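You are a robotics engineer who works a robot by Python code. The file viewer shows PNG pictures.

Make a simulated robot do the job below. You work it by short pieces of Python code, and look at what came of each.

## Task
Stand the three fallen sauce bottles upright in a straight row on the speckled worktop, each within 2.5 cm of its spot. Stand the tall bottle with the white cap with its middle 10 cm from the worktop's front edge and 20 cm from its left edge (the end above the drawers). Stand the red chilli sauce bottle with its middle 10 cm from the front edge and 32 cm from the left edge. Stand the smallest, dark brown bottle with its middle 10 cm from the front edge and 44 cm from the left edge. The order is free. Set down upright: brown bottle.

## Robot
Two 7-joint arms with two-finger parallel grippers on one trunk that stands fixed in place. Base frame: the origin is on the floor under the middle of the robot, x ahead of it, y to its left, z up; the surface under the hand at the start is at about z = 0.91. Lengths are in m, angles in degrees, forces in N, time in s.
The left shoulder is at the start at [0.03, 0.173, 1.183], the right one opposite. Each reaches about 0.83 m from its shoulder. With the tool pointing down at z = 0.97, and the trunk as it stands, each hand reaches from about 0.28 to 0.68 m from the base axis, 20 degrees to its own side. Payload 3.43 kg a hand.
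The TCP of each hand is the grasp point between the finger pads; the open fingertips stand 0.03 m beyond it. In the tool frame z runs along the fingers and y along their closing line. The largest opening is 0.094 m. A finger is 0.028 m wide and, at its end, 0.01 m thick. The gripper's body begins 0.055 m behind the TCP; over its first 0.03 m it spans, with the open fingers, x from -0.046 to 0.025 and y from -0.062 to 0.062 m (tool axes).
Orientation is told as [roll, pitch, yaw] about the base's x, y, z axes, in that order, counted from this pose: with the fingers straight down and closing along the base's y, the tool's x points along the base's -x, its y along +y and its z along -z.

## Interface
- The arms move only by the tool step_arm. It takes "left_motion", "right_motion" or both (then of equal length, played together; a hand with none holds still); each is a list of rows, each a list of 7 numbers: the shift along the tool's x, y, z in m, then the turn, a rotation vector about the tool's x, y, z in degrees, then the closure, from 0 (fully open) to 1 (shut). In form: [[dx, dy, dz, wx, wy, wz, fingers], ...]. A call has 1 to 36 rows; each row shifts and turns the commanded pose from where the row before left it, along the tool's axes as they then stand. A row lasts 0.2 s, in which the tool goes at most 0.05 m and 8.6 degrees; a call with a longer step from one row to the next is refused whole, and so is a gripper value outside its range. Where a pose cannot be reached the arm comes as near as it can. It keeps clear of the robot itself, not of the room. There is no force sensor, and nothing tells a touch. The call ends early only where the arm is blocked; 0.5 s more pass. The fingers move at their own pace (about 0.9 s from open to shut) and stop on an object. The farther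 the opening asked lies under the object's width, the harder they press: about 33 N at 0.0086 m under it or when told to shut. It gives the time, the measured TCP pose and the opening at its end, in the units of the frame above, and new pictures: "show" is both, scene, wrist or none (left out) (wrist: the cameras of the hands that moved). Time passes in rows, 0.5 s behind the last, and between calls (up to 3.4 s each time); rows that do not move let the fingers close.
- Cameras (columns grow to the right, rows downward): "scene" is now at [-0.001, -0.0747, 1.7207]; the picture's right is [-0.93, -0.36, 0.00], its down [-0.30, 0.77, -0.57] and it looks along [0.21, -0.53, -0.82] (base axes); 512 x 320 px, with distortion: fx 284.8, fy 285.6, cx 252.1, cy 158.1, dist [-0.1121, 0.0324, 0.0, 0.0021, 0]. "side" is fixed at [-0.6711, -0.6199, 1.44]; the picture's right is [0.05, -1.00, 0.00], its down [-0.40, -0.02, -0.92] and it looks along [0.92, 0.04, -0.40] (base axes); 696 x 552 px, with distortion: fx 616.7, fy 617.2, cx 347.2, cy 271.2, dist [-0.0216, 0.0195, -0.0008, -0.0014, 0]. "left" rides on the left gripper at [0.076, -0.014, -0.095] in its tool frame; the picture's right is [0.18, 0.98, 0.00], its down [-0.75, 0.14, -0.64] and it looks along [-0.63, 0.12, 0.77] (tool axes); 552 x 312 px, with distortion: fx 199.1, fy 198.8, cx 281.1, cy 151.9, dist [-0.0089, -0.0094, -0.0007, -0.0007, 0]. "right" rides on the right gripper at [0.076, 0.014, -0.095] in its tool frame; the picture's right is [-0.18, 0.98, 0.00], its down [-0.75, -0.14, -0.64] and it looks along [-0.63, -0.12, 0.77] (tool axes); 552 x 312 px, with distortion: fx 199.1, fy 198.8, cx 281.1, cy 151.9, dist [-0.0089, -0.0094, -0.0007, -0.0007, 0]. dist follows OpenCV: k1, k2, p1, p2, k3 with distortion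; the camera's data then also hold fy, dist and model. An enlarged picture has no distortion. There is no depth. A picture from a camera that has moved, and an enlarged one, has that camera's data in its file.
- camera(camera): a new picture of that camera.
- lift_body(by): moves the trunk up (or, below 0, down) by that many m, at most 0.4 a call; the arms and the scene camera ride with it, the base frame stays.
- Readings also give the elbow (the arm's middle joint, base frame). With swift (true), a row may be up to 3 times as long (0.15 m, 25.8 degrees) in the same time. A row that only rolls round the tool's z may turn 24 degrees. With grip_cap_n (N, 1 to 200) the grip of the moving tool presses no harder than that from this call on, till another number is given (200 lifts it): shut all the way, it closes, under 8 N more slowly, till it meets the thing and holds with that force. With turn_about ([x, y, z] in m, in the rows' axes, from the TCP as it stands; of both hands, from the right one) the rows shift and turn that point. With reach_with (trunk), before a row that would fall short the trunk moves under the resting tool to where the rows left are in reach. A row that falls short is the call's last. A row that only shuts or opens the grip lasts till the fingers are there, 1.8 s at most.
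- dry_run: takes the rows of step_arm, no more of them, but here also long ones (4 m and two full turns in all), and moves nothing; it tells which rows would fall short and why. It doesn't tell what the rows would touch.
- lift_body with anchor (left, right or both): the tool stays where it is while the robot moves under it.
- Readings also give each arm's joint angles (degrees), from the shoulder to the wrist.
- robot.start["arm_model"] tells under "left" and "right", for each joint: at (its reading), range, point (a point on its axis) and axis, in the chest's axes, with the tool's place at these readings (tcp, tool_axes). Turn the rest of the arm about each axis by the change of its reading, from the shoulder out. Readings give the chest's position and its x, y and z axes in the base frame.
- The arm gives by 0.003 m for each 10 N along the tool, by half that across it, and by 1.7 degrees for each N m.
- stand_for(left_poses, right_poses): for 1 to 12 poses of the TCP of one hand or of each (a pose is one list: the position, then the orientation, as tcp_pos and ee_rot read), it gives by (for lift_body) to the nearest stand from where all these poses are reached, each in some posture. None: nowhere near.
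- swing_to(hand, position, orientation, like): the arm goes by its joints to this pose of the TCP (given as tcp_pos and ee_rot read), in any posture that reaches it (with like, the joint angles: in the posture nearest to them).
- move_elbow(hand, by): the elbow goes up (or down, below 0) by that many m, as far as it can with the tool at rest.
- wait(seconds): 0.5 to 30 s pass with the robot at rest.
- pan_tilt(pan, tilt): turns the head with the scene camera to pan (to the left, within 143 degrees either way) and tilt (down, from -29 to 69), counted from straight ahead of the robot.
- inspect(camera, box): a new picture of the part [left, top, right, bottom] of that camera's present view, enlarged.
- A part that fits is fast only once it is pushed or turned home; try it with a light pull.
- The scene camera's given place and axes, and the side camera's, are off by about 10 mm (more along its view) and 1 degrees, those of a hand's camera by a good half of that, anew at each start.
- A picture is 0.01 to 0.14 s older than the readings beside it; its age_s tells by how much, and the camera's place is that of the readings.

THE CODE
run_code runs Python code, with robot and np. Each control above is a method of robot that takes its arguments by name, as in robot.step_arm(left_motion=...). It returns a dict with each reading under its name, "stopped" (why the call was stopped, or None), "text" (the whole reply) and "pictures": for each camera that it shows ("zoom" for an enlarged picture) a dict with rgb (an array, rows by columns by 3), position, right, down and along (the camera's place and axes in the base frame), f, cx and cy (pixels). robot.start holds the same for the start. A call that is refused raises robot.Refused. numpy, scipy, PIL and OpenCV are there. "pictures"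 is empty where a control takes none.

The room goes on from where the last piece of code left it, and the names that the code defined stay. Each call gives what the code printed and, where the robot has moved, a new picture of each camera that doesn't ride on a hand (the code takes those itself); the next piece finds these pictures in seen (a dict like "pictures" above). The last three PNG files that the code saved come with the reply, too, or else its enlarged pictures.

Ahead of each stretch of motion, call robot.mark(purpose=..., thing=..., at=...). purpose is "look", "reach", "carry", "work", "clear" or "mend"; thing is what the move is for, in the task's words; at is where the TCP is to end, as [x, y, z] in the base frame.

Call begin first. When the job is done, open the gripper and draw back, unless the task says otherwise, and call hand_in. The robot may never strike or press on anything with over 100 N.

Request:
begin()

```text
The code runs in /workdir/runs/start0.
t: 0.0
left_tcp_pos: [0.4279, -0.0317, 1.2921]
left_ee_rot: [-0.1, 0.0, 0.0]
left_width: 0.094
left_joint angles: [-35.6, 32.0, 2.4, 70.4, -17.0, 90.3, 39.6]
left_elbow: [0.193, 0.1499, 1.4625]
right_tcp_pos: [0.3611, -0.4063, 1.2433]
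right_ee_rot: [0.0, 0.0, 0.0]
right_width: 0.0941
right_joint angles: [16.5, 3.6, -5.1, 91.2, -18.7, 78.2, -18.8]
right_elbow: [0.0797, -0.3011, 1.477]
trunk travel left (down, up): [-0.3, 0.11]
chest position: [-0.0002, -0.0006, 1.1825]
chest axes: [[1.0, 0.0, 0.0], [0.0, 1.0, 0.0], [0.0, 0.0, 1.0]]
head pan, tilt: [-68.8, 55.5]
at 0 s; pictures: scene, side
```

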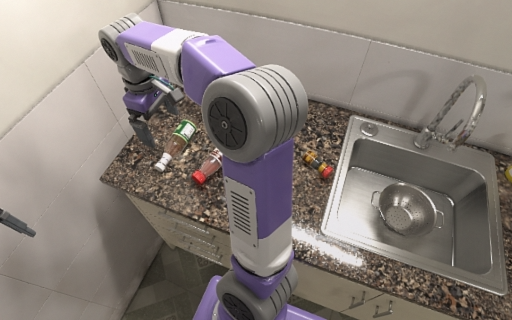

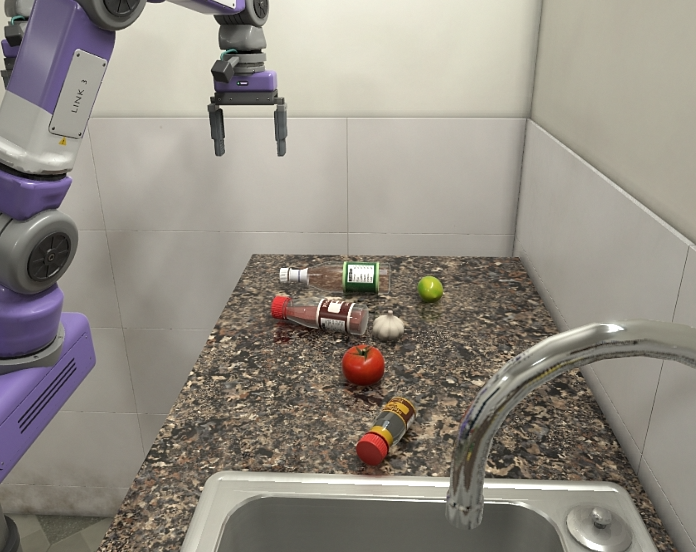

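```python
from PIL import Image
import json
print(robot.start.keys())
print(robot.start['arm_model'])
for k,p in robot.start['pictures'].items():
    print(k,{a:(b if a!='rgb' else b.shape) for a,b in p.items()})
def save(p,name,scale=1):
    im=Image.fromarray(np.asarray(p['rgb']).astype(np.uint8))
    if scale!=1: im=im.resize((int(im.width*scale),int(im.height*scale)),Image.LANCZOS)
    im.save(name)
r=robot.camera(camera='right'); pr0=r['pictures']['right']; print(r['text'])
print({a:(b if a!='rgb' else b.shape) for a,b in pr0.items()})
save(pr0,'r0.png',2)
r=robot.camera(camera='left'); pl0=r['pictures']['left']; save(pl0,'l0.png',2)
r=robot.inspect(camera='side',box=[230,230,530,480]); z=r['pictures']['zoom']; save(z,'z0.png'); print({a:(b if a!='rgb' else b.shape) for a,b in z.items()})
```

```text
dict_keys(['stopped', 'text', 't', 'left_tcp_pos', 'left_ee_rot', 'left_width', 'left_joint angles', 'left_elbow', 'right_tcp_pos', 'right_ee_rot', 'right_width', 'right_joint angles', 'right_elbow', 'trunk travel left (down, up)', 'chest position', 'chest axes', 'head pan, tilt', 'pictures', 'arm_model'])
{'left': {'at': [-35.57, 32.0, 2.45, 70.38, -17.02, 90.27, 39.61], 'range': [[-129.0, 129.0], [-84.0, 118.0], [-147.0, 147.0], [2.0, 147.0], [-164.0, 164.0], [-115.0, 115.0], [-172.0, 172.0]], 'point': [[0.03, 0.1192, -0.1485], [0.03, 0.1734, 0.0], [0.0717, 0.1736, 0.0873], [0.1925, 0.1498, 0.2797], [0.2724, 0.0972, 0.3141], [0.4283, -0.0318, 0.3151], [0.4283, -0.0318, 0.2451]], 'axis': [[0.0, 0.3429, 0.9394], [0.5817, 0.7641, -0.2789], [-0.431, -0.0012, -0.9024], [0.6106, 0.7359, -0.2927], [-0.7705, 0.6374, -0.0049], [0.6374, 0.7705, 0.0], [-0.0002, 0.0002, 1.0]], 'slides': [False, False, False, False, False, False, False], 'tcp': [0.4284, -0.0318, 0.1101], 'tool_axes':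 [[-1.0, -0.0001, -0.0002], [-0.0001, 1.0, -0.0002], [0.0002, -0.0002, -1.0]]}, 'right': {'at': [16.5, 3.64, -5.05, 91.2, -18.68, 78.19, -18.79], 'range': [[-129.0, 129.0], [-84.0, 118.0], [-147.0, 147.0], [2.0, 147.0], [-164.0, 164.0], [-115.0, 115.0], [-172.0, 172.0]], 'point': [[0.03, -0.1192, -0.1485], [0.03, -0.1734, 0.0], [0.0359, -0.2082, 0.0901], [0.0826, -0.3007, 0.2937], [0.1737, -0.3437, 0.3071], [0.3612, -0.4075, 0.2657], [0.3612, -0.4075, 0.1957]], 'axis': [[0.0, 0.3429, -0.9394], [0.284, 0.9007, 0.3288], [0.0609, -0.3592, 0.9313], [0.3672, 0.8757, 0.3137], [0.9267, -0.3152, -0.2048], [0.3221, 0.9467, 0.0002], [-0.0001, 0.0002, -1.0]], 'slides': [False, False, False, False, False, False, False], 'tcp': [0.3612, -0.4074, 0.0607], 'tool_axes': [[-1.0, 0.0, 0.0001], [0.0, 1.0, 0.0002], [-0.0001, 0.0002, -1.0]]}}
scene {'position': array([-1.0000e-03, -7.4700e-02,  1.7207e+00]), 'right': array([-0.932 , -0.3624,  0.    ]), 'down': array([-0.2986,  0.768 , -0.5666]), 'along': array([ 0.2053, -0.5281, -0.824 ]), 'f': 284.8, 'cx': 252.1, 'cy': 158.1, 'fy': 285.6, 'dist': array([-0.1121,  0.0324,  0.    ,  0.0021,  0.    ]), 'model': 'radial', 'age_s': 0.026, 'rgb': (320, 512, 3)}
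right {'position': array([ 0.2852, -0.3921,  1.3383]), 'right': array([ 1.829e-01,  9.831e-01, -4.000e-04]), 'down': array([ 0.7541, -0.1401,  0.6416]), 'along': array([ 0.6307, -0.1177, -0.7671]), 'f': 199.1, 'cx': 281.1, 'cy': 151.9, 'fy': 198.8, 'dist': array([-0.0089, -0.0094, -0.0007, -0.0007,  0.    ]), 'model': 'radial', 'age_s': 0.034, 'rgb': (312, 552, 3)}
left {'position': array([ 0.3512, -0.0458,  1.3881]), 'right': array([-1.846e-01,  9.828e-01, -5.000e-04]), 'down': array([0.7537, 0.1419, 0.6418]), 'along': array([ 0.6308,  0.1182, -0.7669]), 'f': 199.1, 'cx': 281.1, 'cy': 151.9, 'fy': 198.8, 'dist': array([-0.0089, -0.0094, -0.0007, -0.0007,  0.    ]), 'model': 'radial', 'age_s': 0.037, 'rgb': (312, 552, 3)}
side {'position': array([-0.6711, -0.6199,  1.44  ]), 'right': array([ 0.0482, -0.9988,  0.    ]), 'down': array([-0.3981, -0.0192, -0.9171]), 'along': array([ 0.9161,  0.0442, -0.3986]), 'f': 616.7, 'cx': 347.2, 'cy': 271.2, 'fy': 617.2, 'dist': array([-0.0216,  0.0195, -0.0008, -0.0014,  0.    ]), 'model': 'radial', 'age_s': 0.065, 'rgb': (552, 696, 3)}
taken
{'position': array([ 0.2852, -0.3921,  1.3383]), 'right': array([ 1.829e-01,  9.831e-01, -4.000e-04]), 'down': array([ 0.7541, -0.1401,  0.6416]), 'along': array([ 0.6307, -0.1177, -0.7671]), 'f': 199.1, 'cx': 281.1, 'cy': 151.9, 'fy': 198.8, 'dist': array([-0.0089, -0.0094, -0.0007, -0.0007,  0.    ]), 'model': 'radial', 'age_s': 0.034, 'rgb': (312, 552, 3)}
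{'position': array([-0.6711, -0.6199,  1.44  ]), 'right': array([ 0.0482, -0.9988,  0.    ]), 'down': array([-0.3981, -0.0192, -0.9171]), 'along': array([ 0.9161,  0.0442, -0.3986]), 'f': 1349.0, 'cx': 275.1, 'cy': 90.2, 'age_s': 0.065, 'rgb': (549, 696, 3)}
at 0 s; pictures: r0.png, l0.png, z0.png
```

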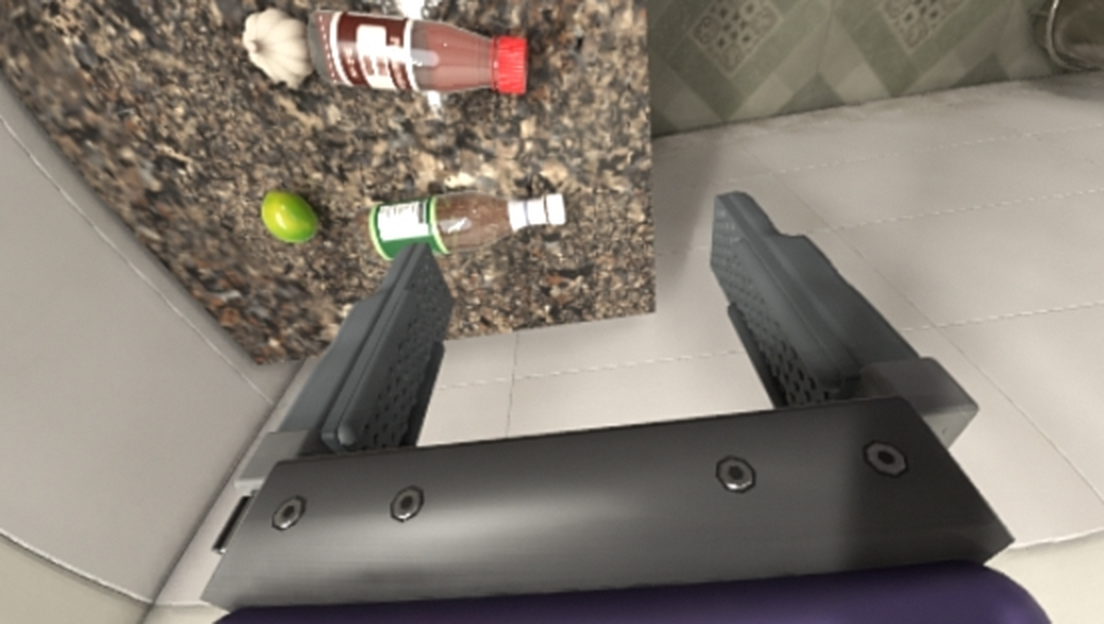

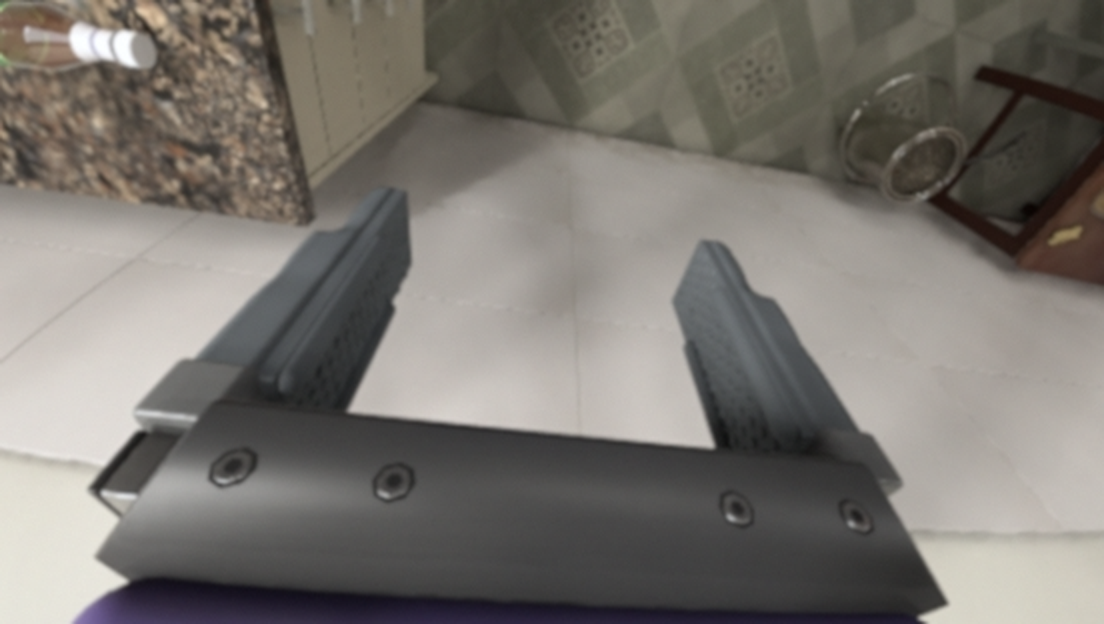

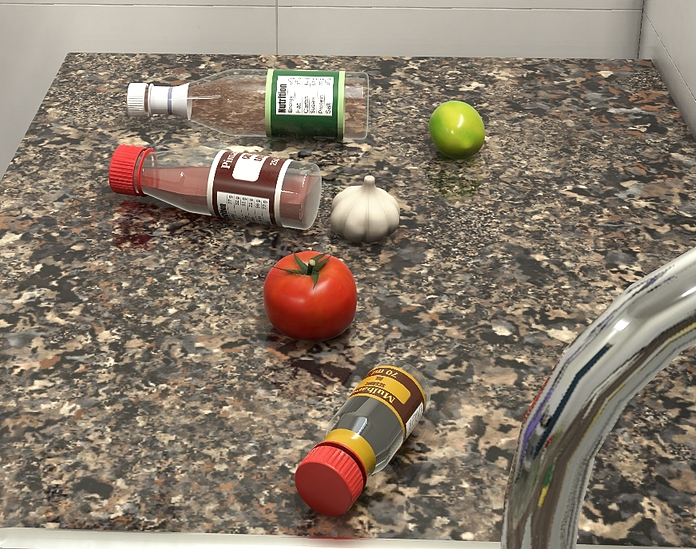

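```python
import cv2
from scipy.spatial.transform import Rotation as Rot
def Kof(p):
    return np.array([[p['f'],0,p['cx']],[0,p.get('fy',p['f']),p['cy']],[0,0,1.]]), np.array(p.get('dist',np.zeros(5)),float)
def Rof(p): return np.array([p['right'],p['down'],p['along']],float)
def ray(p,u,v):
    K,D=Kof(p)
    n=cv2.undistortPointsIter(np.array([[[u,v]]],float),K,D,None,None,(3,100,1e-9))[0,0]
    d=Rof(p).T@np.array([n[0],n[1],1.]); return np.array(p['position'],float),d/np.linalg.norm(d)
def onz(p,u,v,z):
    o,d=ray(p,u,v); return o+d*(z-o[2])/d[2]
def proj(p,X):
    K,D=Kof(p); X=np.atleast_2d(np.array(X,float))
    c=(X-p['position'])@Rof(p).T
    return cv2.projectPoints(c,np.zeros(3),np.zeros(3),K,D)[0][:,0]
def tri(*obs):
    A=np.zeros((3,3));b=np.zeros(3);rs=[]
    for p,u,v in obs:
        o,d=ray(p,u,v);M=np.eye(3)-np.outer(d,d);A+=M;b+=M@o;rs.append((o,M))
    X=np.linalg.solve(A,b);return X,[round(float(np.linalg.norm(M@(X-o))),4) for o,M in rs]
np.set_printoptions(precision=4,suppress=True)
ps0=robot.start['pictures']['side']; pc0=robot.start['pictures']['scene']
zc=robot.inspect(camera='scene',box=[85,90,245,220])['pictures']['zoom']; save(zc,'a.png')
zc2=robot.inspect(camera='scene',box=[250,90,410,220])['pictures']['zoom']; save(zc2,'b.png')
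zr=robot.inspect(camera='right',box=[100,0,350,195])['pictures']['zoom']; save(zr,'c.png',1.5)
for z in (zc,zc2,zr): print({a:(b if a!='rgb' else b.shape) for a,b in z.items()})
print('corner')
print(onz(ps0,252,254,.91),onz(pc0,100,179,.91),onz(pr0,655/2,312/2,.91),onz(pl0,312/2,222/2,.91))
print(tri((ps0,252,254),(pc0,100,179),(pr0,655/2,312/2),(pl0,312/2,222/2)))
print('far corner',onz(ps0,519,257,.91),onz(pr0,258/2,365/2,.91))
print('front', onz(ps0,101,551,.91), onz(pr0,647/2,0,.91),onz(pc0,460,319,.91), onz(pl0,270/2,0,.91))
```

```text
{'position': array([-0.001 , -0.0747,  1.7207]), 'right': array([-0.932 , -0.3624,  0.    ]), 'down': array([-0.2986,  0.768 , -0.5666]), 'along': array([ 0.2053, -0.5281, -0.824 ]), 'f': 671.0, 'cx': 470.9, 'cy': 167.6, 'age_s': 0.026, 'rgb': (320, 512, 3)}
{'position': array([-0.001 , -0.0747,  1.7207]), 'right': array([-0.932 , -0.3624,  0.    ]), 'down': array([-0.2986,  0.768 , -0.5666]), 'along': array([ 0.2053, -0.5281, -0.824 ]), 'f': 677.3, 'cx': 63.9, 'cy': 167.7, 'age_s': 0.026, 'rgb': (320, 512, 3)}
{'position': array([ 0.2852, -0.3921,  1.3383]), 'right': array([ 0.1829,  0.9831, -0.0004]), 'down': array([ 0.7541, -0.1401,  0.6416]), 'along': array([ 0.6307, -0.1177, -0.7671]), 'f': 311.6, 'cx': 367.6, 'cy': 245.7, 'age_s': 0.034, 'rgb': (315, 552, 3)}
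corner
[ 0.6356 -0.3373  0.91  ] [ 0.6523 -0.3265  0.91  ] [ 0.6766 -0.3303  0.91  ] [ 0.6659 -0.3283  0.91  ]
(array([ 0.6711, -0.3311,  0.9   ]), [0.0042, 0.0083, 0.0109, 0.0027])
far corner [ 0.6468 -0.9489  0.91  ] [ 0.6752 -0.9677  0.91  ]
front [-0.2069 -0.3372  0.91  ] [ 0.3155 -0.3236  0.91  ] [-0.4939 -0.3141  0.91  ] [ 0.4196 -0.3207  0.91  ]
at 0 s; pictures: a.png, b.png, c.png
```

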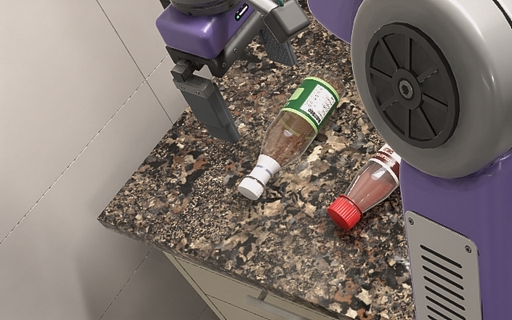

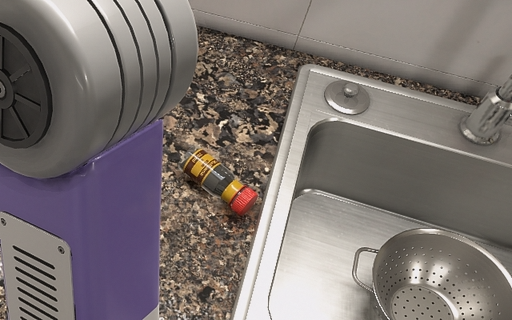

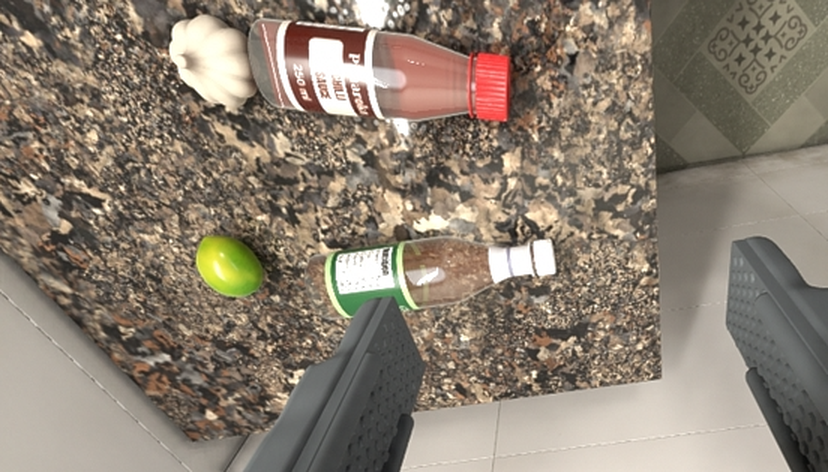

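```python
def Z(cam,box): return robot.inspect(camera=cam,box=box)['pictures']['zoom']
tiles={'side':[Z('side',b) for b in ([230,240,400,370],[380,240,550,370],[170,340,370,490],[350,340,560,490])],
 'scene':[Z('scene',b) for b in ([90,110,230,200],[160,150,300,240],[270,100,410,190],[270,180,410,270])],
 'right':[Z('right',b) for b in ([0,0,200,115],[150,0,350,115],[60,80,260,195],[150,70,350,185])],
 'left':[Z('left',b) for b in ([0,0,200,115],)]}
X0,X1,Y0,Y1,RES=-0.25,0.75,-1.0,-0.28,0.001
def rect(ps,z,X0=X0,X1=X1,Y0=Y0,Y1=Y1,RES=RES):
    xs=np.arange(X1,X0,-RES); ys=np.arange(Y0,Y1,RES)
    xx,yy=np.meshgrid(xs,ys); P=np.stack([xx,yy,np.full_like(xx,z)],-1).reshape(-1,3)
    out=np.zeros(xx.shape+(3,),np.uint8)
    for p in ps:
        c=(P-p['position'])@Rof(p).T; K,D=Kof(p)
        x=c[:,0]/c[:,2];y=c[:,1]/c[:,2];r2=x*x+y*y
        k=1+D[0]*r2+D[1]*r2*r2
        xd=x*k+2*D[2]*x*y+D[3]*(r2+2*x*x); yd=y*k+D[2]*(r2+2*y*y)+2*D[3]*x*y
        u=(K[0,0]*xd+K[0,2]).reshape(xx.shape).astype(np.float32);v=(K[1,1]*yd+K[1,2]).reshape(xx.shape).astype(np.float32)
        im=np.asarray(p['rgb']).astype(np.uint8);h,w=im.shape[:2]
        m=(u>1)&(u<w-2)&(v>1)&(v<h-2)&(c[:,2].reshape(xx.shape)>0)&(r2.reshape(xx.shape)<3.5)
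        o=cv2.remap(im,u,v,cv2.INTER_LINEAR);out[m]=o[m]
    return out
base={'side':ps0,'scene':pc0,'right':pr0,'left':pl0}
rc={k:rect([base[k]]+tiles[k],0.905) for k in tiles}
for k in ('side','scene','right'): Image.fromarray(rc[k]).save(f'rc_{k}.png')
```

```text
at 0 s; pictures: rc_side.png, rc_scene.png, rc_right.png
```

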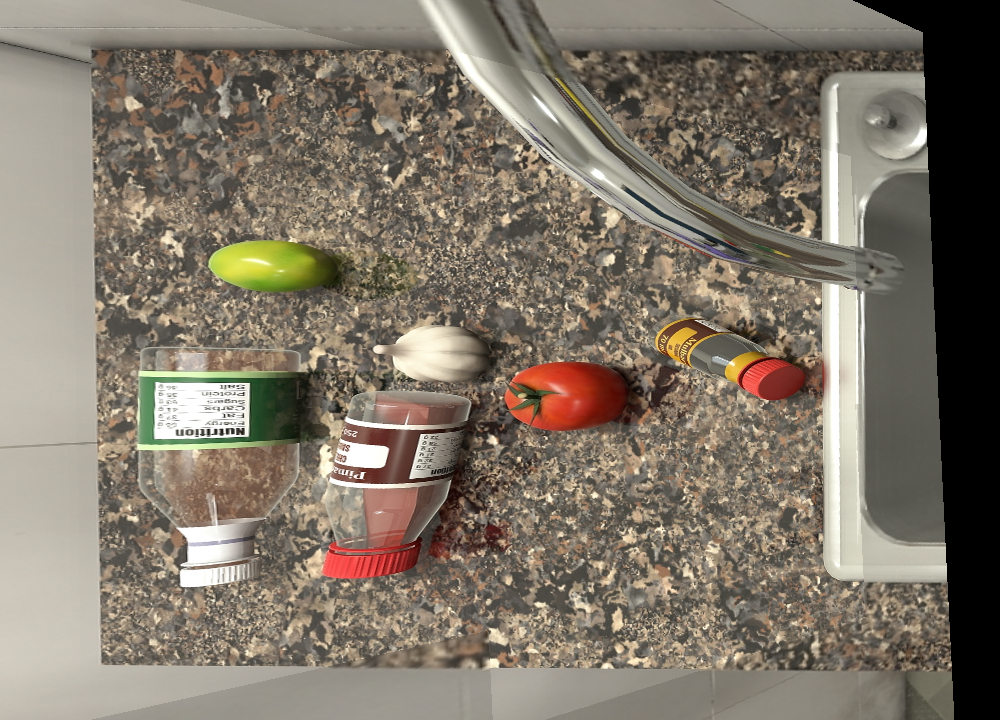

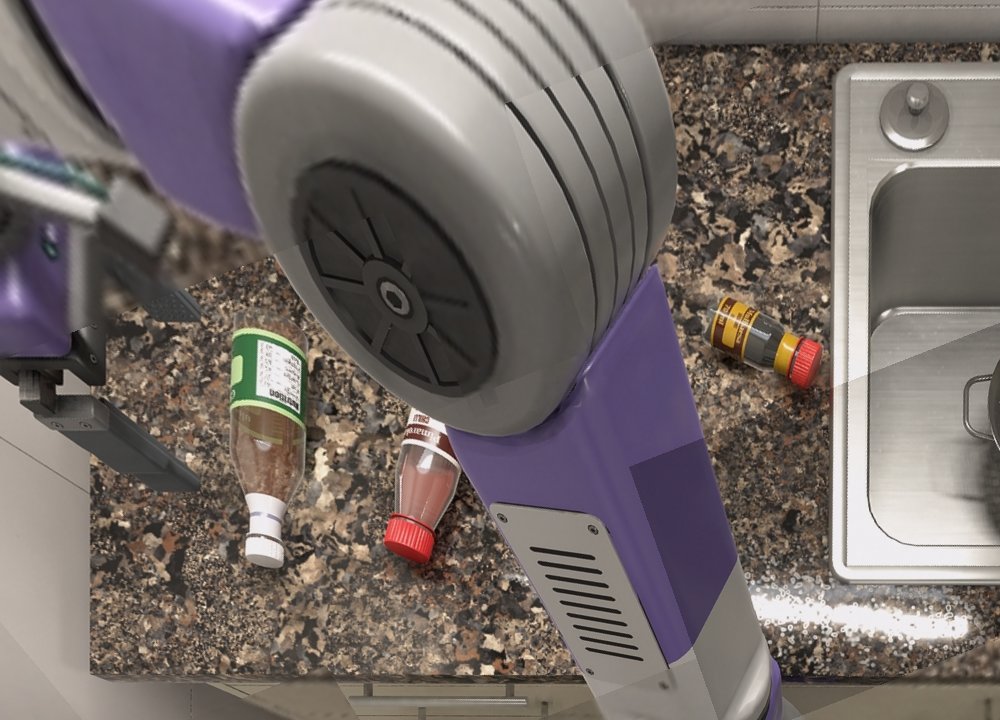

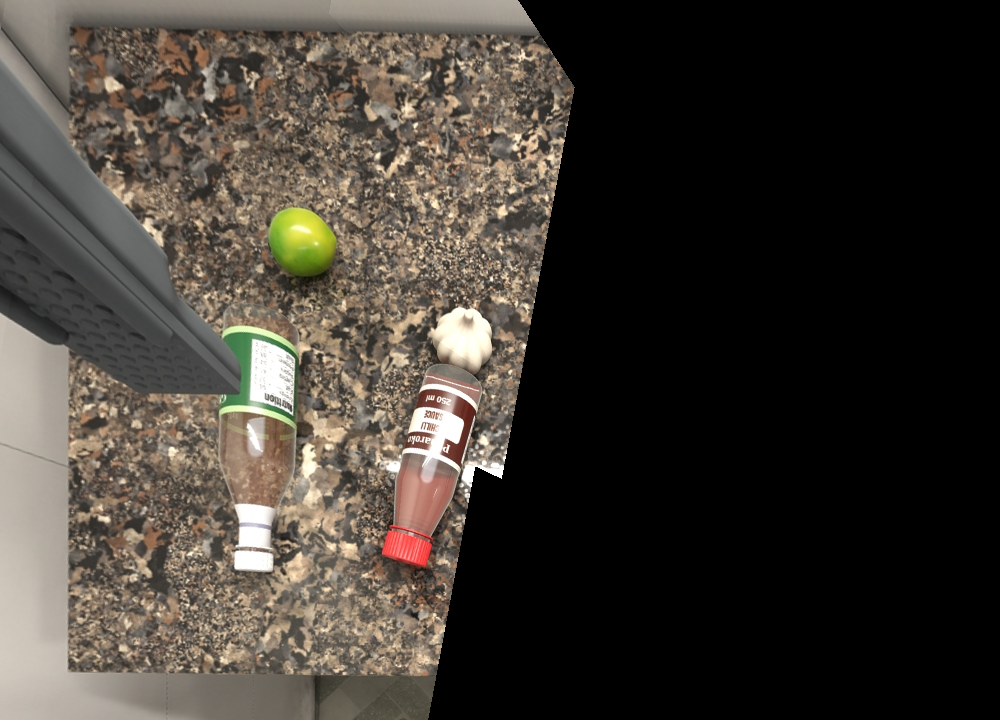

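```python
rc['left']=rect([base['left']]+tiles['left'],0.905)
def gray(a,s=1.2):
    g=cv2.cvtColor(a,cv2.COLOR_RGB2GRAY).astype(np.float32); return cv2.GaussianBlur(g,(0,0),s)-cv2.GaussianBlur(g,(0,0),10)
def match(A,B,h=20,S=40,step=20,thr=0.62,x1=X1,y0=Y0,res=RES,rth=1.5):
    ga,gb=gray(A),gray(B);ma=A.sum(-1)>0;mb=B.sum(-1)>0;out=[]
    H,W=ga.shape
    for v in range(h,H-h,step):
        for u in range(h,W-h,step):
            x=x1-u*res;y=y0+v*res
            if not(-0.06<x<0.645 and -0.93<y<-0.35):continue
            if not ma[v-h:v+h+1,u-h:u+h+1].all() or not mb[v,u]:continue
            t=ga[v-h:v+h+1,u-h:u+h+1]
            if t.std()<6:continue
            v0,u0=max(0,v-h-S),max(0,u-h-S)
            r=cv2.matchTemplate(gb[v0:v+h+S+1,u0:u+h+S+1],t,cv2.TM_CCOEFF_NORMED)
            _,m,_,(a,b)=cv2.minMaxLoc(r)
            if m<thr or a==0 or b==0 or a==r.shape[1]-1 or b==r.shape[0]-1:continue
            da=0.5*(r[b,a-1]-r[b,a+1])/(r[b,a-1]-2*m+r[b,a+1]);db=0.5*(r[b-1,a]-r[b+1,a])/(r[b-1,a]-2*m+r[b+1,a])
            out.append([u,v,u0+a+h+da,v0+b+h+db])
    out=np.array(out)
    if len(out)<8:return np.zeros((0,4))
    Hm,inl=cv2.findHomography(out[:,:2],out[:,2:],cv2.RANSAC,rth)
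    o=out[inl[:,0]>0]
    return np.stack([x1-o[:,0]*res,y0+o[:,1]*res,x1-o[:,2]*res,y0+o[:,3]*res],1)
M={}
for a,b in (('right','side'),('right','scene'),('scene','side'),('right','left'),('left','side'),('left','scene')):
    M[a,b]=match(rc[a],rc[b]);m=M[a,b];print(a,b,len(m),(m[:,2:]-m[:,:2]).mean(0) if len(m) else '')
zs=Z('side',[195,85,305,172]);save(zs,'a.png')
zc=Z('scene',[115,95,195,160]);save(zc,'b.png',1.5)
zr=Z('right',[150,60,450,230]);save(zr,'c.png',1.8)
def pose(r,h='right'):
    R=Rot.from_euler('xyz',r[h+'_ee_rot'],degrees=True).as_matrix()@np.diag([-1,1,-1.])
    return np.array(r[h+'_tcp_pos'],float),R
p,R=pose(robot.start)
tips=np.array([[x,y,0.03] for y in (-.047,.047) for x in (-.007,0,.007)])
for z,s in ((zs,1),(zc,1.5),(zr,1.8)): print(proj(z,p+tips@R.T)*s)
```

```text
right side 290 [-0.0138  0.0074]
right scene 168 [-0.0145  0.0038]
scene side 245 [-0.0011 -0.0019]
right left 97 [-0.0017 -0.015 ]
left side 64 [-0.0222  0.0121]
left scene 114 [-0.0153  0.0189]
[[529.9762 400.1749]
 [526.0744 405.7971]
 [522.1243 411.4888]
 [185.6002 396.5715]
 [179.6055 402.1493]
 [173.537  407.7958]]
[[489.7159 132.5138]
 [507.6522 137.9725]
 [525.6632 143.4539]
 [335.1827 335.1532]
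 [354.1588 341.4866]
 [373.22   347.8484]]
[[243.1757 267.3356]
 [232.1606 243.4863]
 [220.4817 218.2   ]
 [645.0901 205.0815]
 [645.8874 177.3814]
 [646.7368 147.876 ]]
at 0 s; pictures: a.png, b.png, c.png
```

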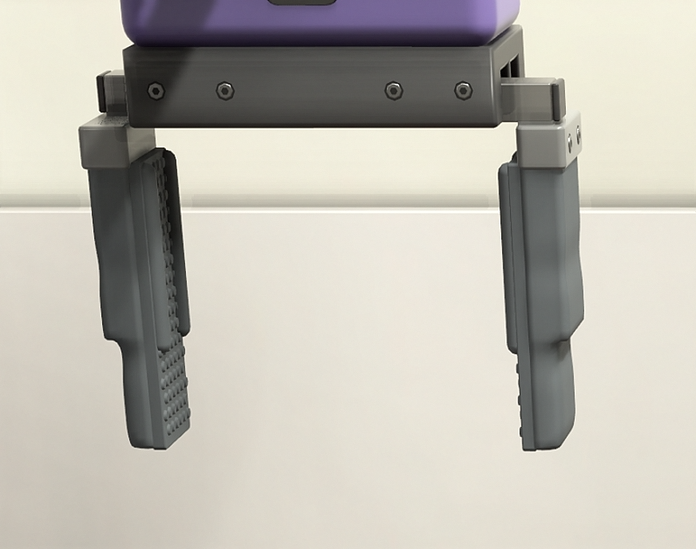

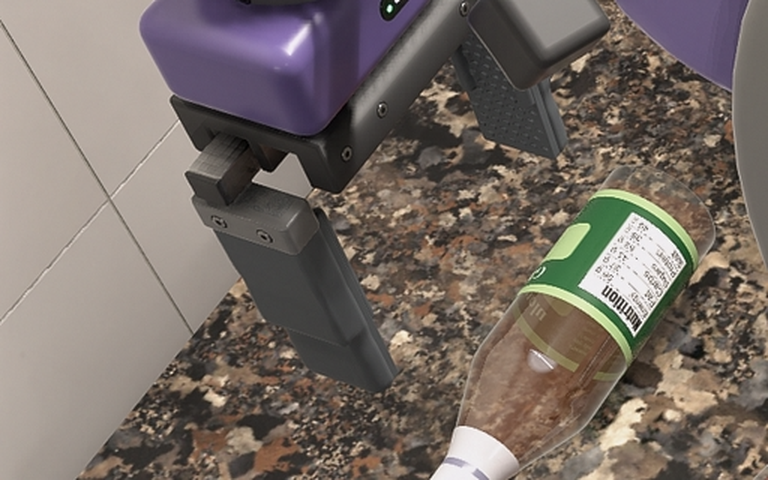

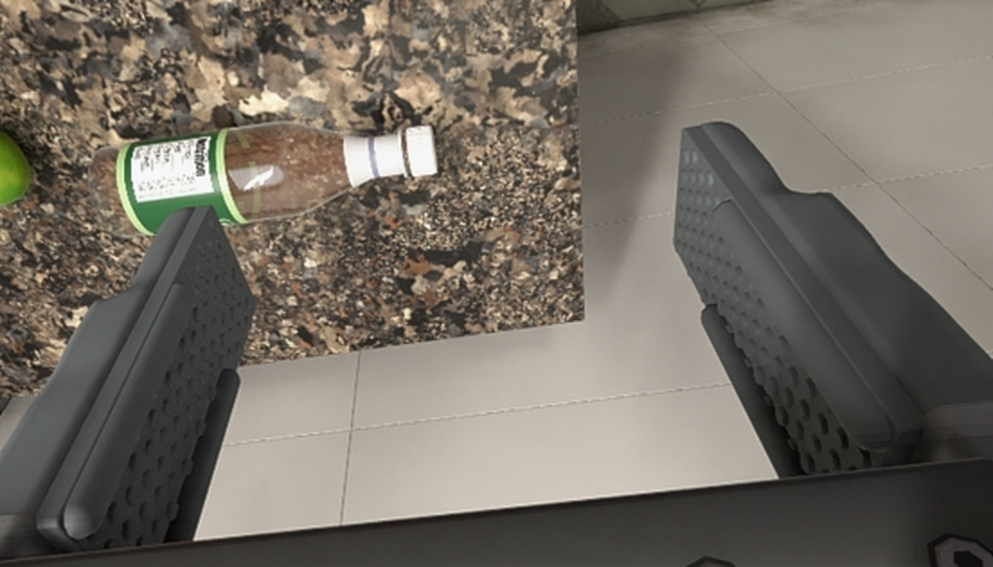

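```python
from scipy.optimize import least_squares
zl=Z('left',[150,60,450,230]);save(zl,'c.png',1.8)
zcl=Z('scene',[0,195,70,250]);save(zcl,'b.png',1.5)
CAMS=['side','scene','right','left']
def corr(p,d):
    q=dict(p);R=Rof(p)   # rows = camera axes; d = shift, rotation in camera axes
    q['position']=np.array(p['position'])+R.T@d[:3]
    R2=(R.T@Rot.from_rotvec(d[3:6]).as_matrix()).T
    q['right'],q['down'],q['along']=R2;return q
def nrm(p,P):
    c=(P-p['position'])@Rof(p).T;return c[:,:2]/c[:,2:]
def back(p,n,z):
    d=np.c_[n,np.ones(len(n))]@Rof(p);return p['position']+d*((z-p['position'][2])/d[:,2])[:,None]
pairs=[]
for (a,b),m in M.items():
    zz=np.full((len(m),1),.905)
    pairs.append((a,base[a],nrm(base[a],np.c_[m[:,:2],zz]),b,base[b],nrm(base[b],np.c_[m[:,2:],zz])))
pR,RR=pose(robot.start);pL,RL=pose(robot.start,'left')
fobs=[('side',zs,'R',(1,1),(166,449),3),('side',zs,'R',(-1,1),(190,425),3),('side',zs,'R',(1,-1),(522,450),3),
 ('scene',zc,'R',(1,-1),(558/1.5,158/1.5),2),('scene',zc,'R',(-1,-1),(490/1.5,137/1.5),2),('scene',zc,'R',(1,1),(398/1.5,375/1.5),3),
 ('right',zr,'R',(1,-1),(212/1.8,207/1.8),1.5),('right',zr,'R',(-1,-1),(255/1.8,300/1.8),1.5),('right',zr,'R',(1,1),(682/1.8,130/1.8),1.5),('right',zr,'R',(-1,1),(675/1.8,247/1.8),1.5)]
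def resid(x,show=False):
    d={c:x[6*i:6*i+6] for i,c in enumerate(CAMS)};z=x[24];hw=x[25];tz=x[26];r=[]
    for c in CAMS:
        s=(.007,np.radians(.7)) if c in('side','scene') else (.004,np.radians(.45))
        r+=list(d[c][:3]/s[0])+list(d[c][3:]/s[1])
    r+=[(z-.91)/.01,(hw-.013)/.002,(tz-.03)/.001]
    for a,pa,na,b,pb,nb in pairs:
        e=(back(corr(pa,d[a]),na,z)-back(corr(pb,d[b]),nb,z))[:,:2]
        if show:print(a,b,e.std(0),e.mean(0))
        r+=list(e.ravel()/.0015)
    for c,p,h,(sx,sy),uv,s in fobs:
        P,R=(pR,RR) if h=='R' else (pL,RL)
        e=proj(corr(p,d[c]),P+R@np.array([sx*hw,sy*.047,tz]))[0]-uv
        if show:print(c,e)
        r+=list(e/s)
    return np.array(r)
x0=np.r_[np.zeros(24),.905,.013,.03]
sol=least_squares(resid,x0,x_scale=.01);resid(sol.x,True)
sd=np.sqrt(np.diag(np.linalg.inv(sol.jac.T@sol.jac)))
for i,c in enumerate(CAMS):print(c,sol.x[6*i:6*i+3],np.degrees(sol.x[6*i+3:6*i+6]),sd[6*i:6*i+3],np.degrees(sd[6*i+3:6*i+6]))
print(sol.x[24:],sd[24:])
CAL={c:sol.x[6*i:6*i+6] for i,c in enumerate(CAMS)};ZT=sol.x[24]
def C(cam,p):return corr(p,CAL[cam])
tt=np.array([[sx*sol.x[25],sy*.047,sol.x[26]] for sy in(-1,1) for sx in(1,-1)])
print(proj(C('left',zl),pL+tt@RL.T)*1.8);print(proj(C('scene',zcl),pL+tt@RL.T)*1.5)
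```

```text
right side [0.0002 0.0002] [0. 0.]
right scene [0.0003 0.0002] [-0.0001 -0.    ]
scene side [0.0002 0.0002] [-0. -0.]
right left [0.0002 0.0001] [ 0. -0.]
left side [0.0002 0.0002] [-0. -0.]
left scene [0.0002 0.0002] [ 0. -0.]
side [ 1.1352 -2.0343]
side [0.3085 0.3217]
side [-2.0818 -1.624 ]
scene [-3.2251  0.8181]
scene [-3.4531  1.105 ]
scene [ 0.7763 -3.7846]
right [ 0.2939 -1.1743]
right [0.689  1.2137]
right [-1.2481 -0.3494]
right [-1.9801 -2.5865]
side [ 0.0028 -0.0053  0.0091] [ 0.2773 -0.2918  0.332 ] [0.0033 0.0014 0.0041] [0.0256 0.1648 0.0699]
scene [ 0.0033 -0.0058  0.0123] [-0.0537 -0.8753  0.2182] [0.0017 0.0013 0.0025] [0.0635 0.113  0.145 ]
right [-0.0052 -0.0024  0.0073] [ 0.2618  0.742  -0.1874] [0.0004 0.0007 0.0009] [0.0697 0.1221 0.1359]
left [ 0.0015 -0.0019  0.0099] [ 0.1256 -0.0301  0.3907] [0.0014 0.0017 0.0016] [0.1239 0.1331 0.1471]
[0.9113 0.0132 0.0289] [0.0018 0.0003 0.0009]
[[187.9785 122.2441]
 [194.9459 237.6792]
 [659.6027 199.2061]
 [613.8191 297.5203]]
[[ 360.0041  370.3332]
 [ 265.8665  324.7675]
 [ -47.8267  843.0259]
 [-147.3777  785.5045]]
at 0 s; pictures: c.png, b.png
```

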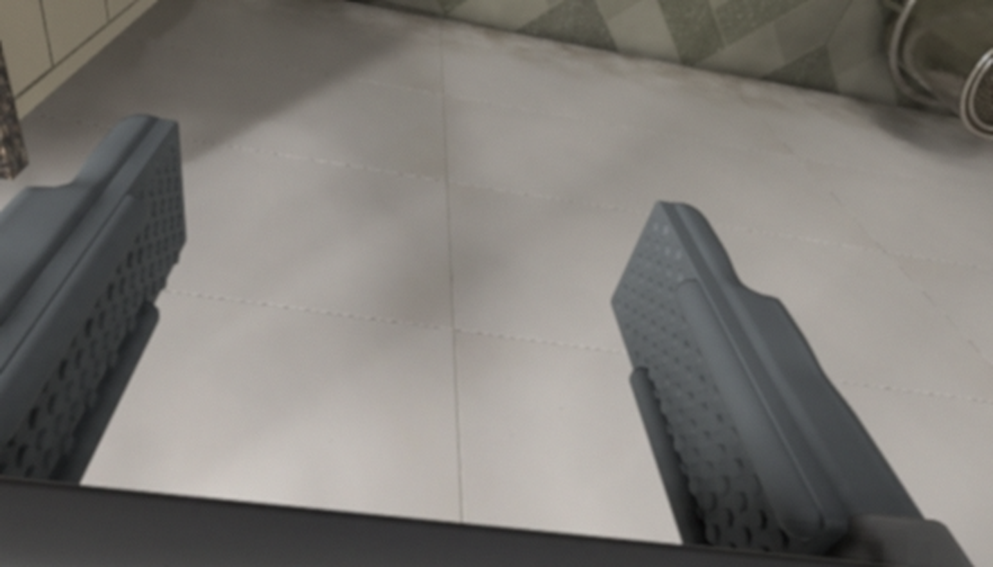

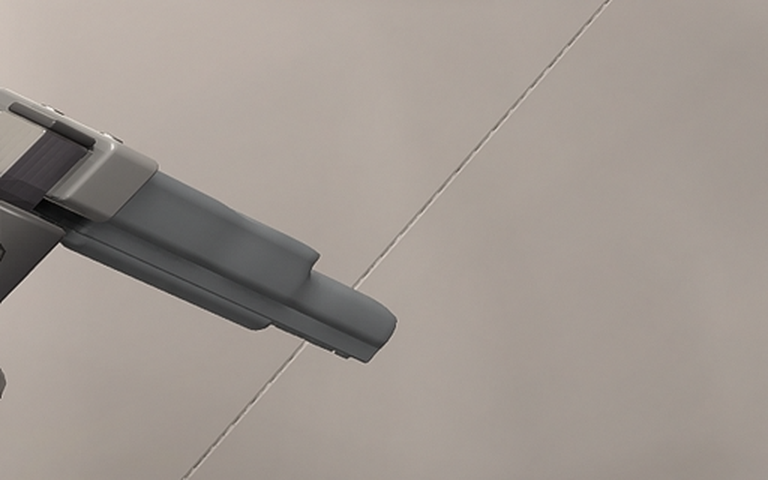

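```python
fobs+=[('left',zl,'L',(1,-1),(178/1.8,122/1.8),1.5),('left',zl,'L',(-1,-1),(186/1.8,240/1.8),1.5),('left',zl,'L',(1,1),(659/1.8,202/1.8),1.5),('left',zl,'L',(-1,1),(611/1.8,301/1.8),1.5),('scene',zcl,'L',(1,-1),(367/1.5,363/1.5),5)]
sol=least_squares(resid,sol.x,x_scale=.01)
sd=np.sqrt(np.diag(np.linalg.inv(sol.jac.T@sol.jac)))
for i,c in enumerate(CAMS):print(c,sol.x[6*i:6*i+3],np.degrees(sol.x[6*i+3:6*i+6]))
print(sol.x[24:],sd[24:])
CAL={c:sol.x[6*i:6*i+6] for i,c in enumerate(CAMS)};ZT=sol.x[24]
rc2={k:rect([C(k,p) for p in [base[k]]+tiles[k]],ZT) for k in tiles}
from PIL import ImageDraw
def grid(a,name,x1=X1,y0=Y0,res=RES,st=.05):
    im=Image.fromarray(a);d=ImageDraw.Draw(im)
    for x in np.arange(-.5,1,st):
        u=(x1-x)/res;d.line([u,0,u,8],fill='cyan');d.text((u+2,8),f'{x:.2f}',fill='cyan')
    for y in np.arange(-1.2,0,st):
        v=(y-y0)/res;d.line([0,v,8,v],fill='cyan');d.text((9,v-5),f'{y:.2f}',fill='cyan')
    im.save(name)
for k in ('side','scene','right'): grid(rc2[k],f'rc_{k}.png')
```

```text
side [ 0.0036 -0.0047  0.0056] [ 0.266  -0.2988  0.324 ]
scene [ 0.0037 -0.0052  0.0104] [-0.0313 -0.8667  0.204 ]
right [-0.0051 -0.0024  0.0072] [ 0.2654  0.7353 -0.2102]
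left [ 0.0028 -0.0025  0.0115] [ 0.1226 -0.1234  0.3078]
[0.91   0.0132 0.0288] [0.0011 0.0002 0.0009]
at 0 s; pictures: rc_side.png, rc_scene.png, rc_right.png
```

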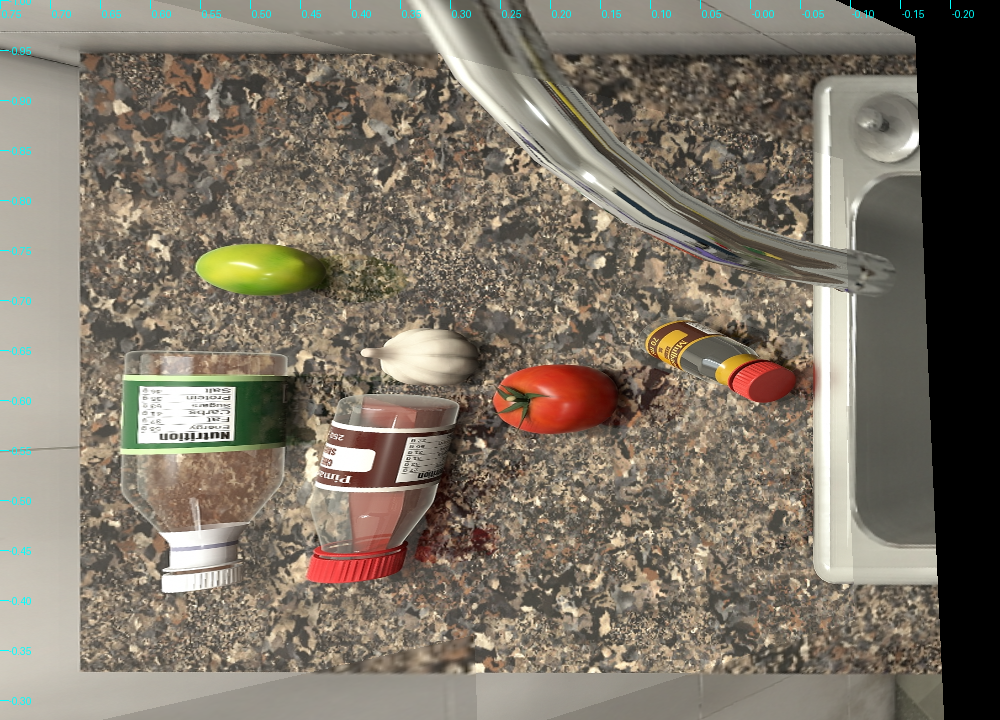

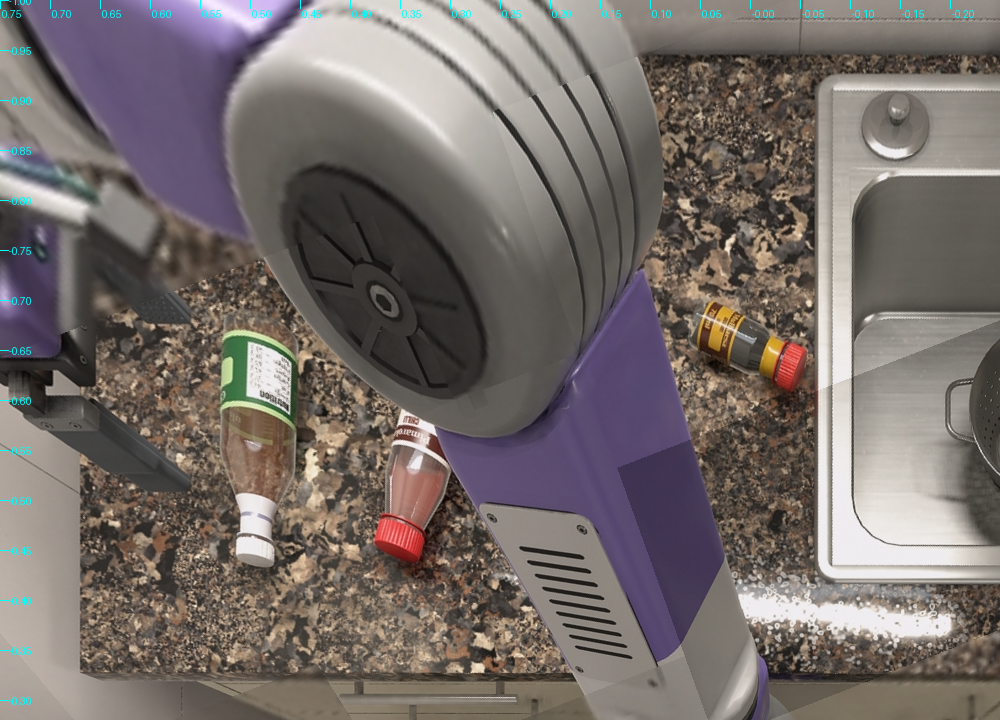

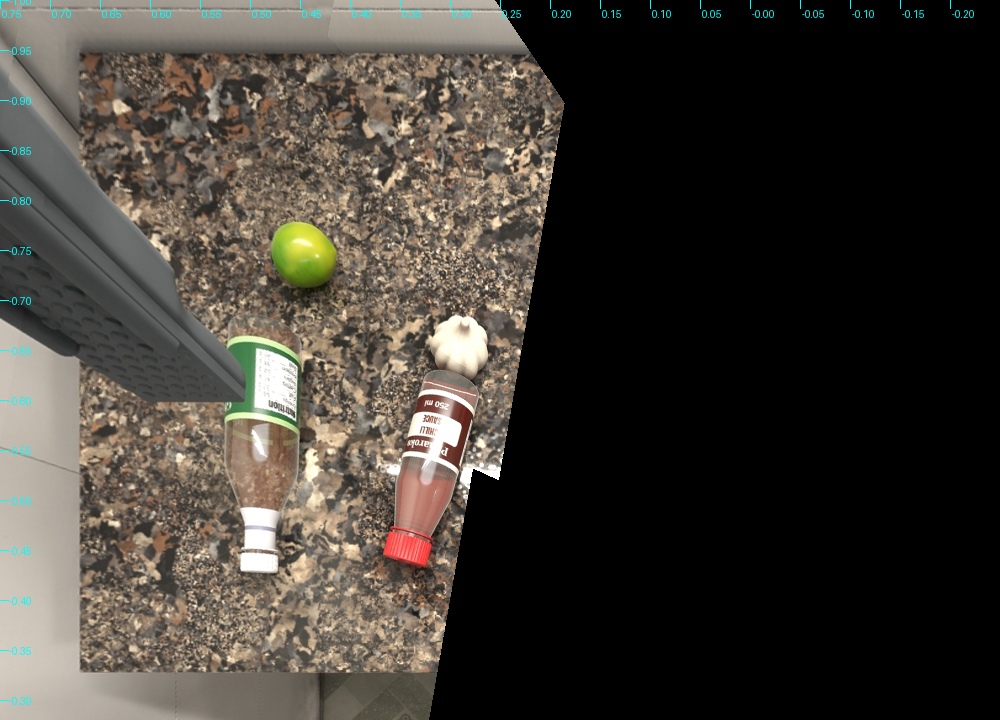

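```python
zt_s=C('side',Z('side',[272,235,402,338]));save(zt_s,'a.png',1.5)
zt_r=C('right',Z('right',[115,0,300,135]));save(zt_r,'b.png',2)
zt_c=C('scene',Z('scene',[145,110,245,190]));save(zt_c,'c.png',2)
```

```text
at 0 s; pictures: a.png, b.png, c.png
```

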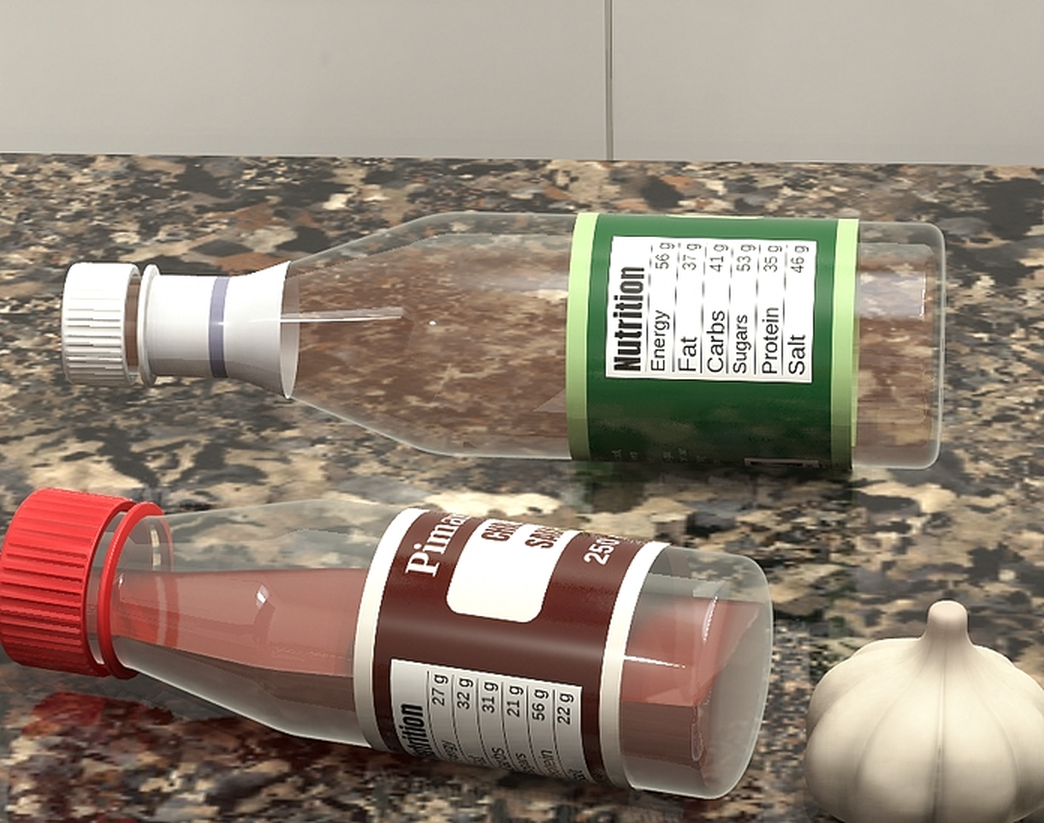

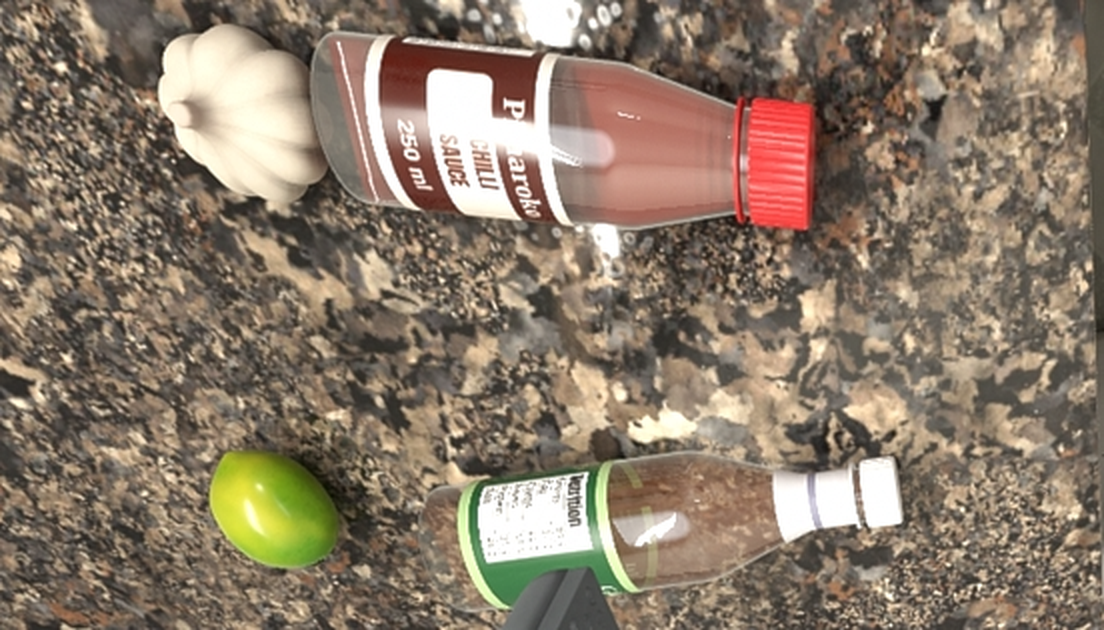

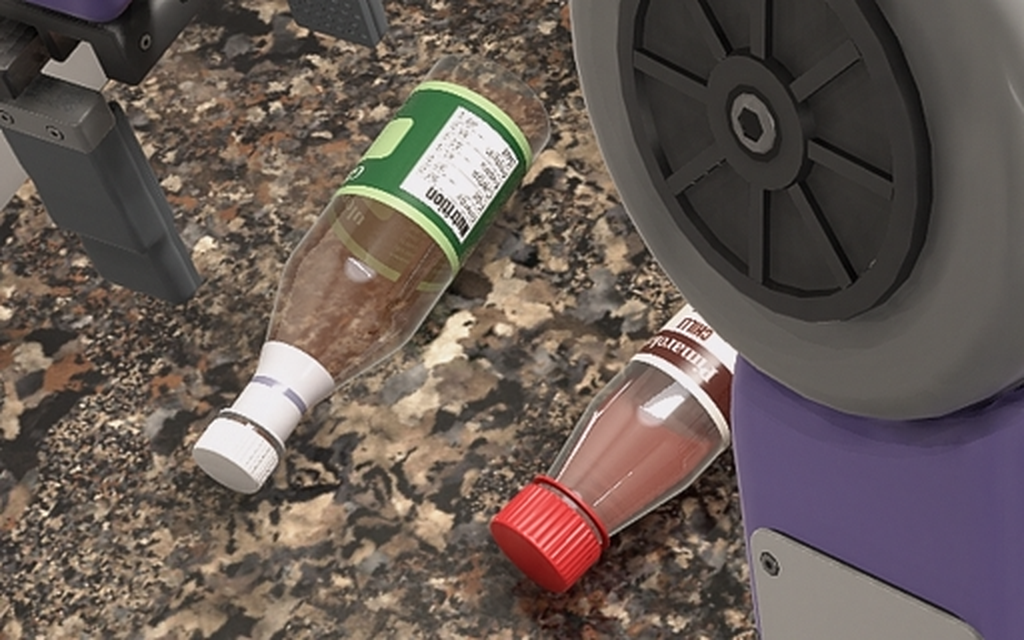

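```python
zb_s=C('side',Z('side',[335,385,445,475]));save(zb_s,'a.png',1.5)
zb_c=C('scene',Z('scene',[285,140,355,190]));save(zb_c,'b.png',2)
zr_s=C('side',Z('side',[265,280,415,395]));save(zr_s,'c.png',1.5)
```

```text
at 0 s; pictures: a.png, b.png, c.png
```

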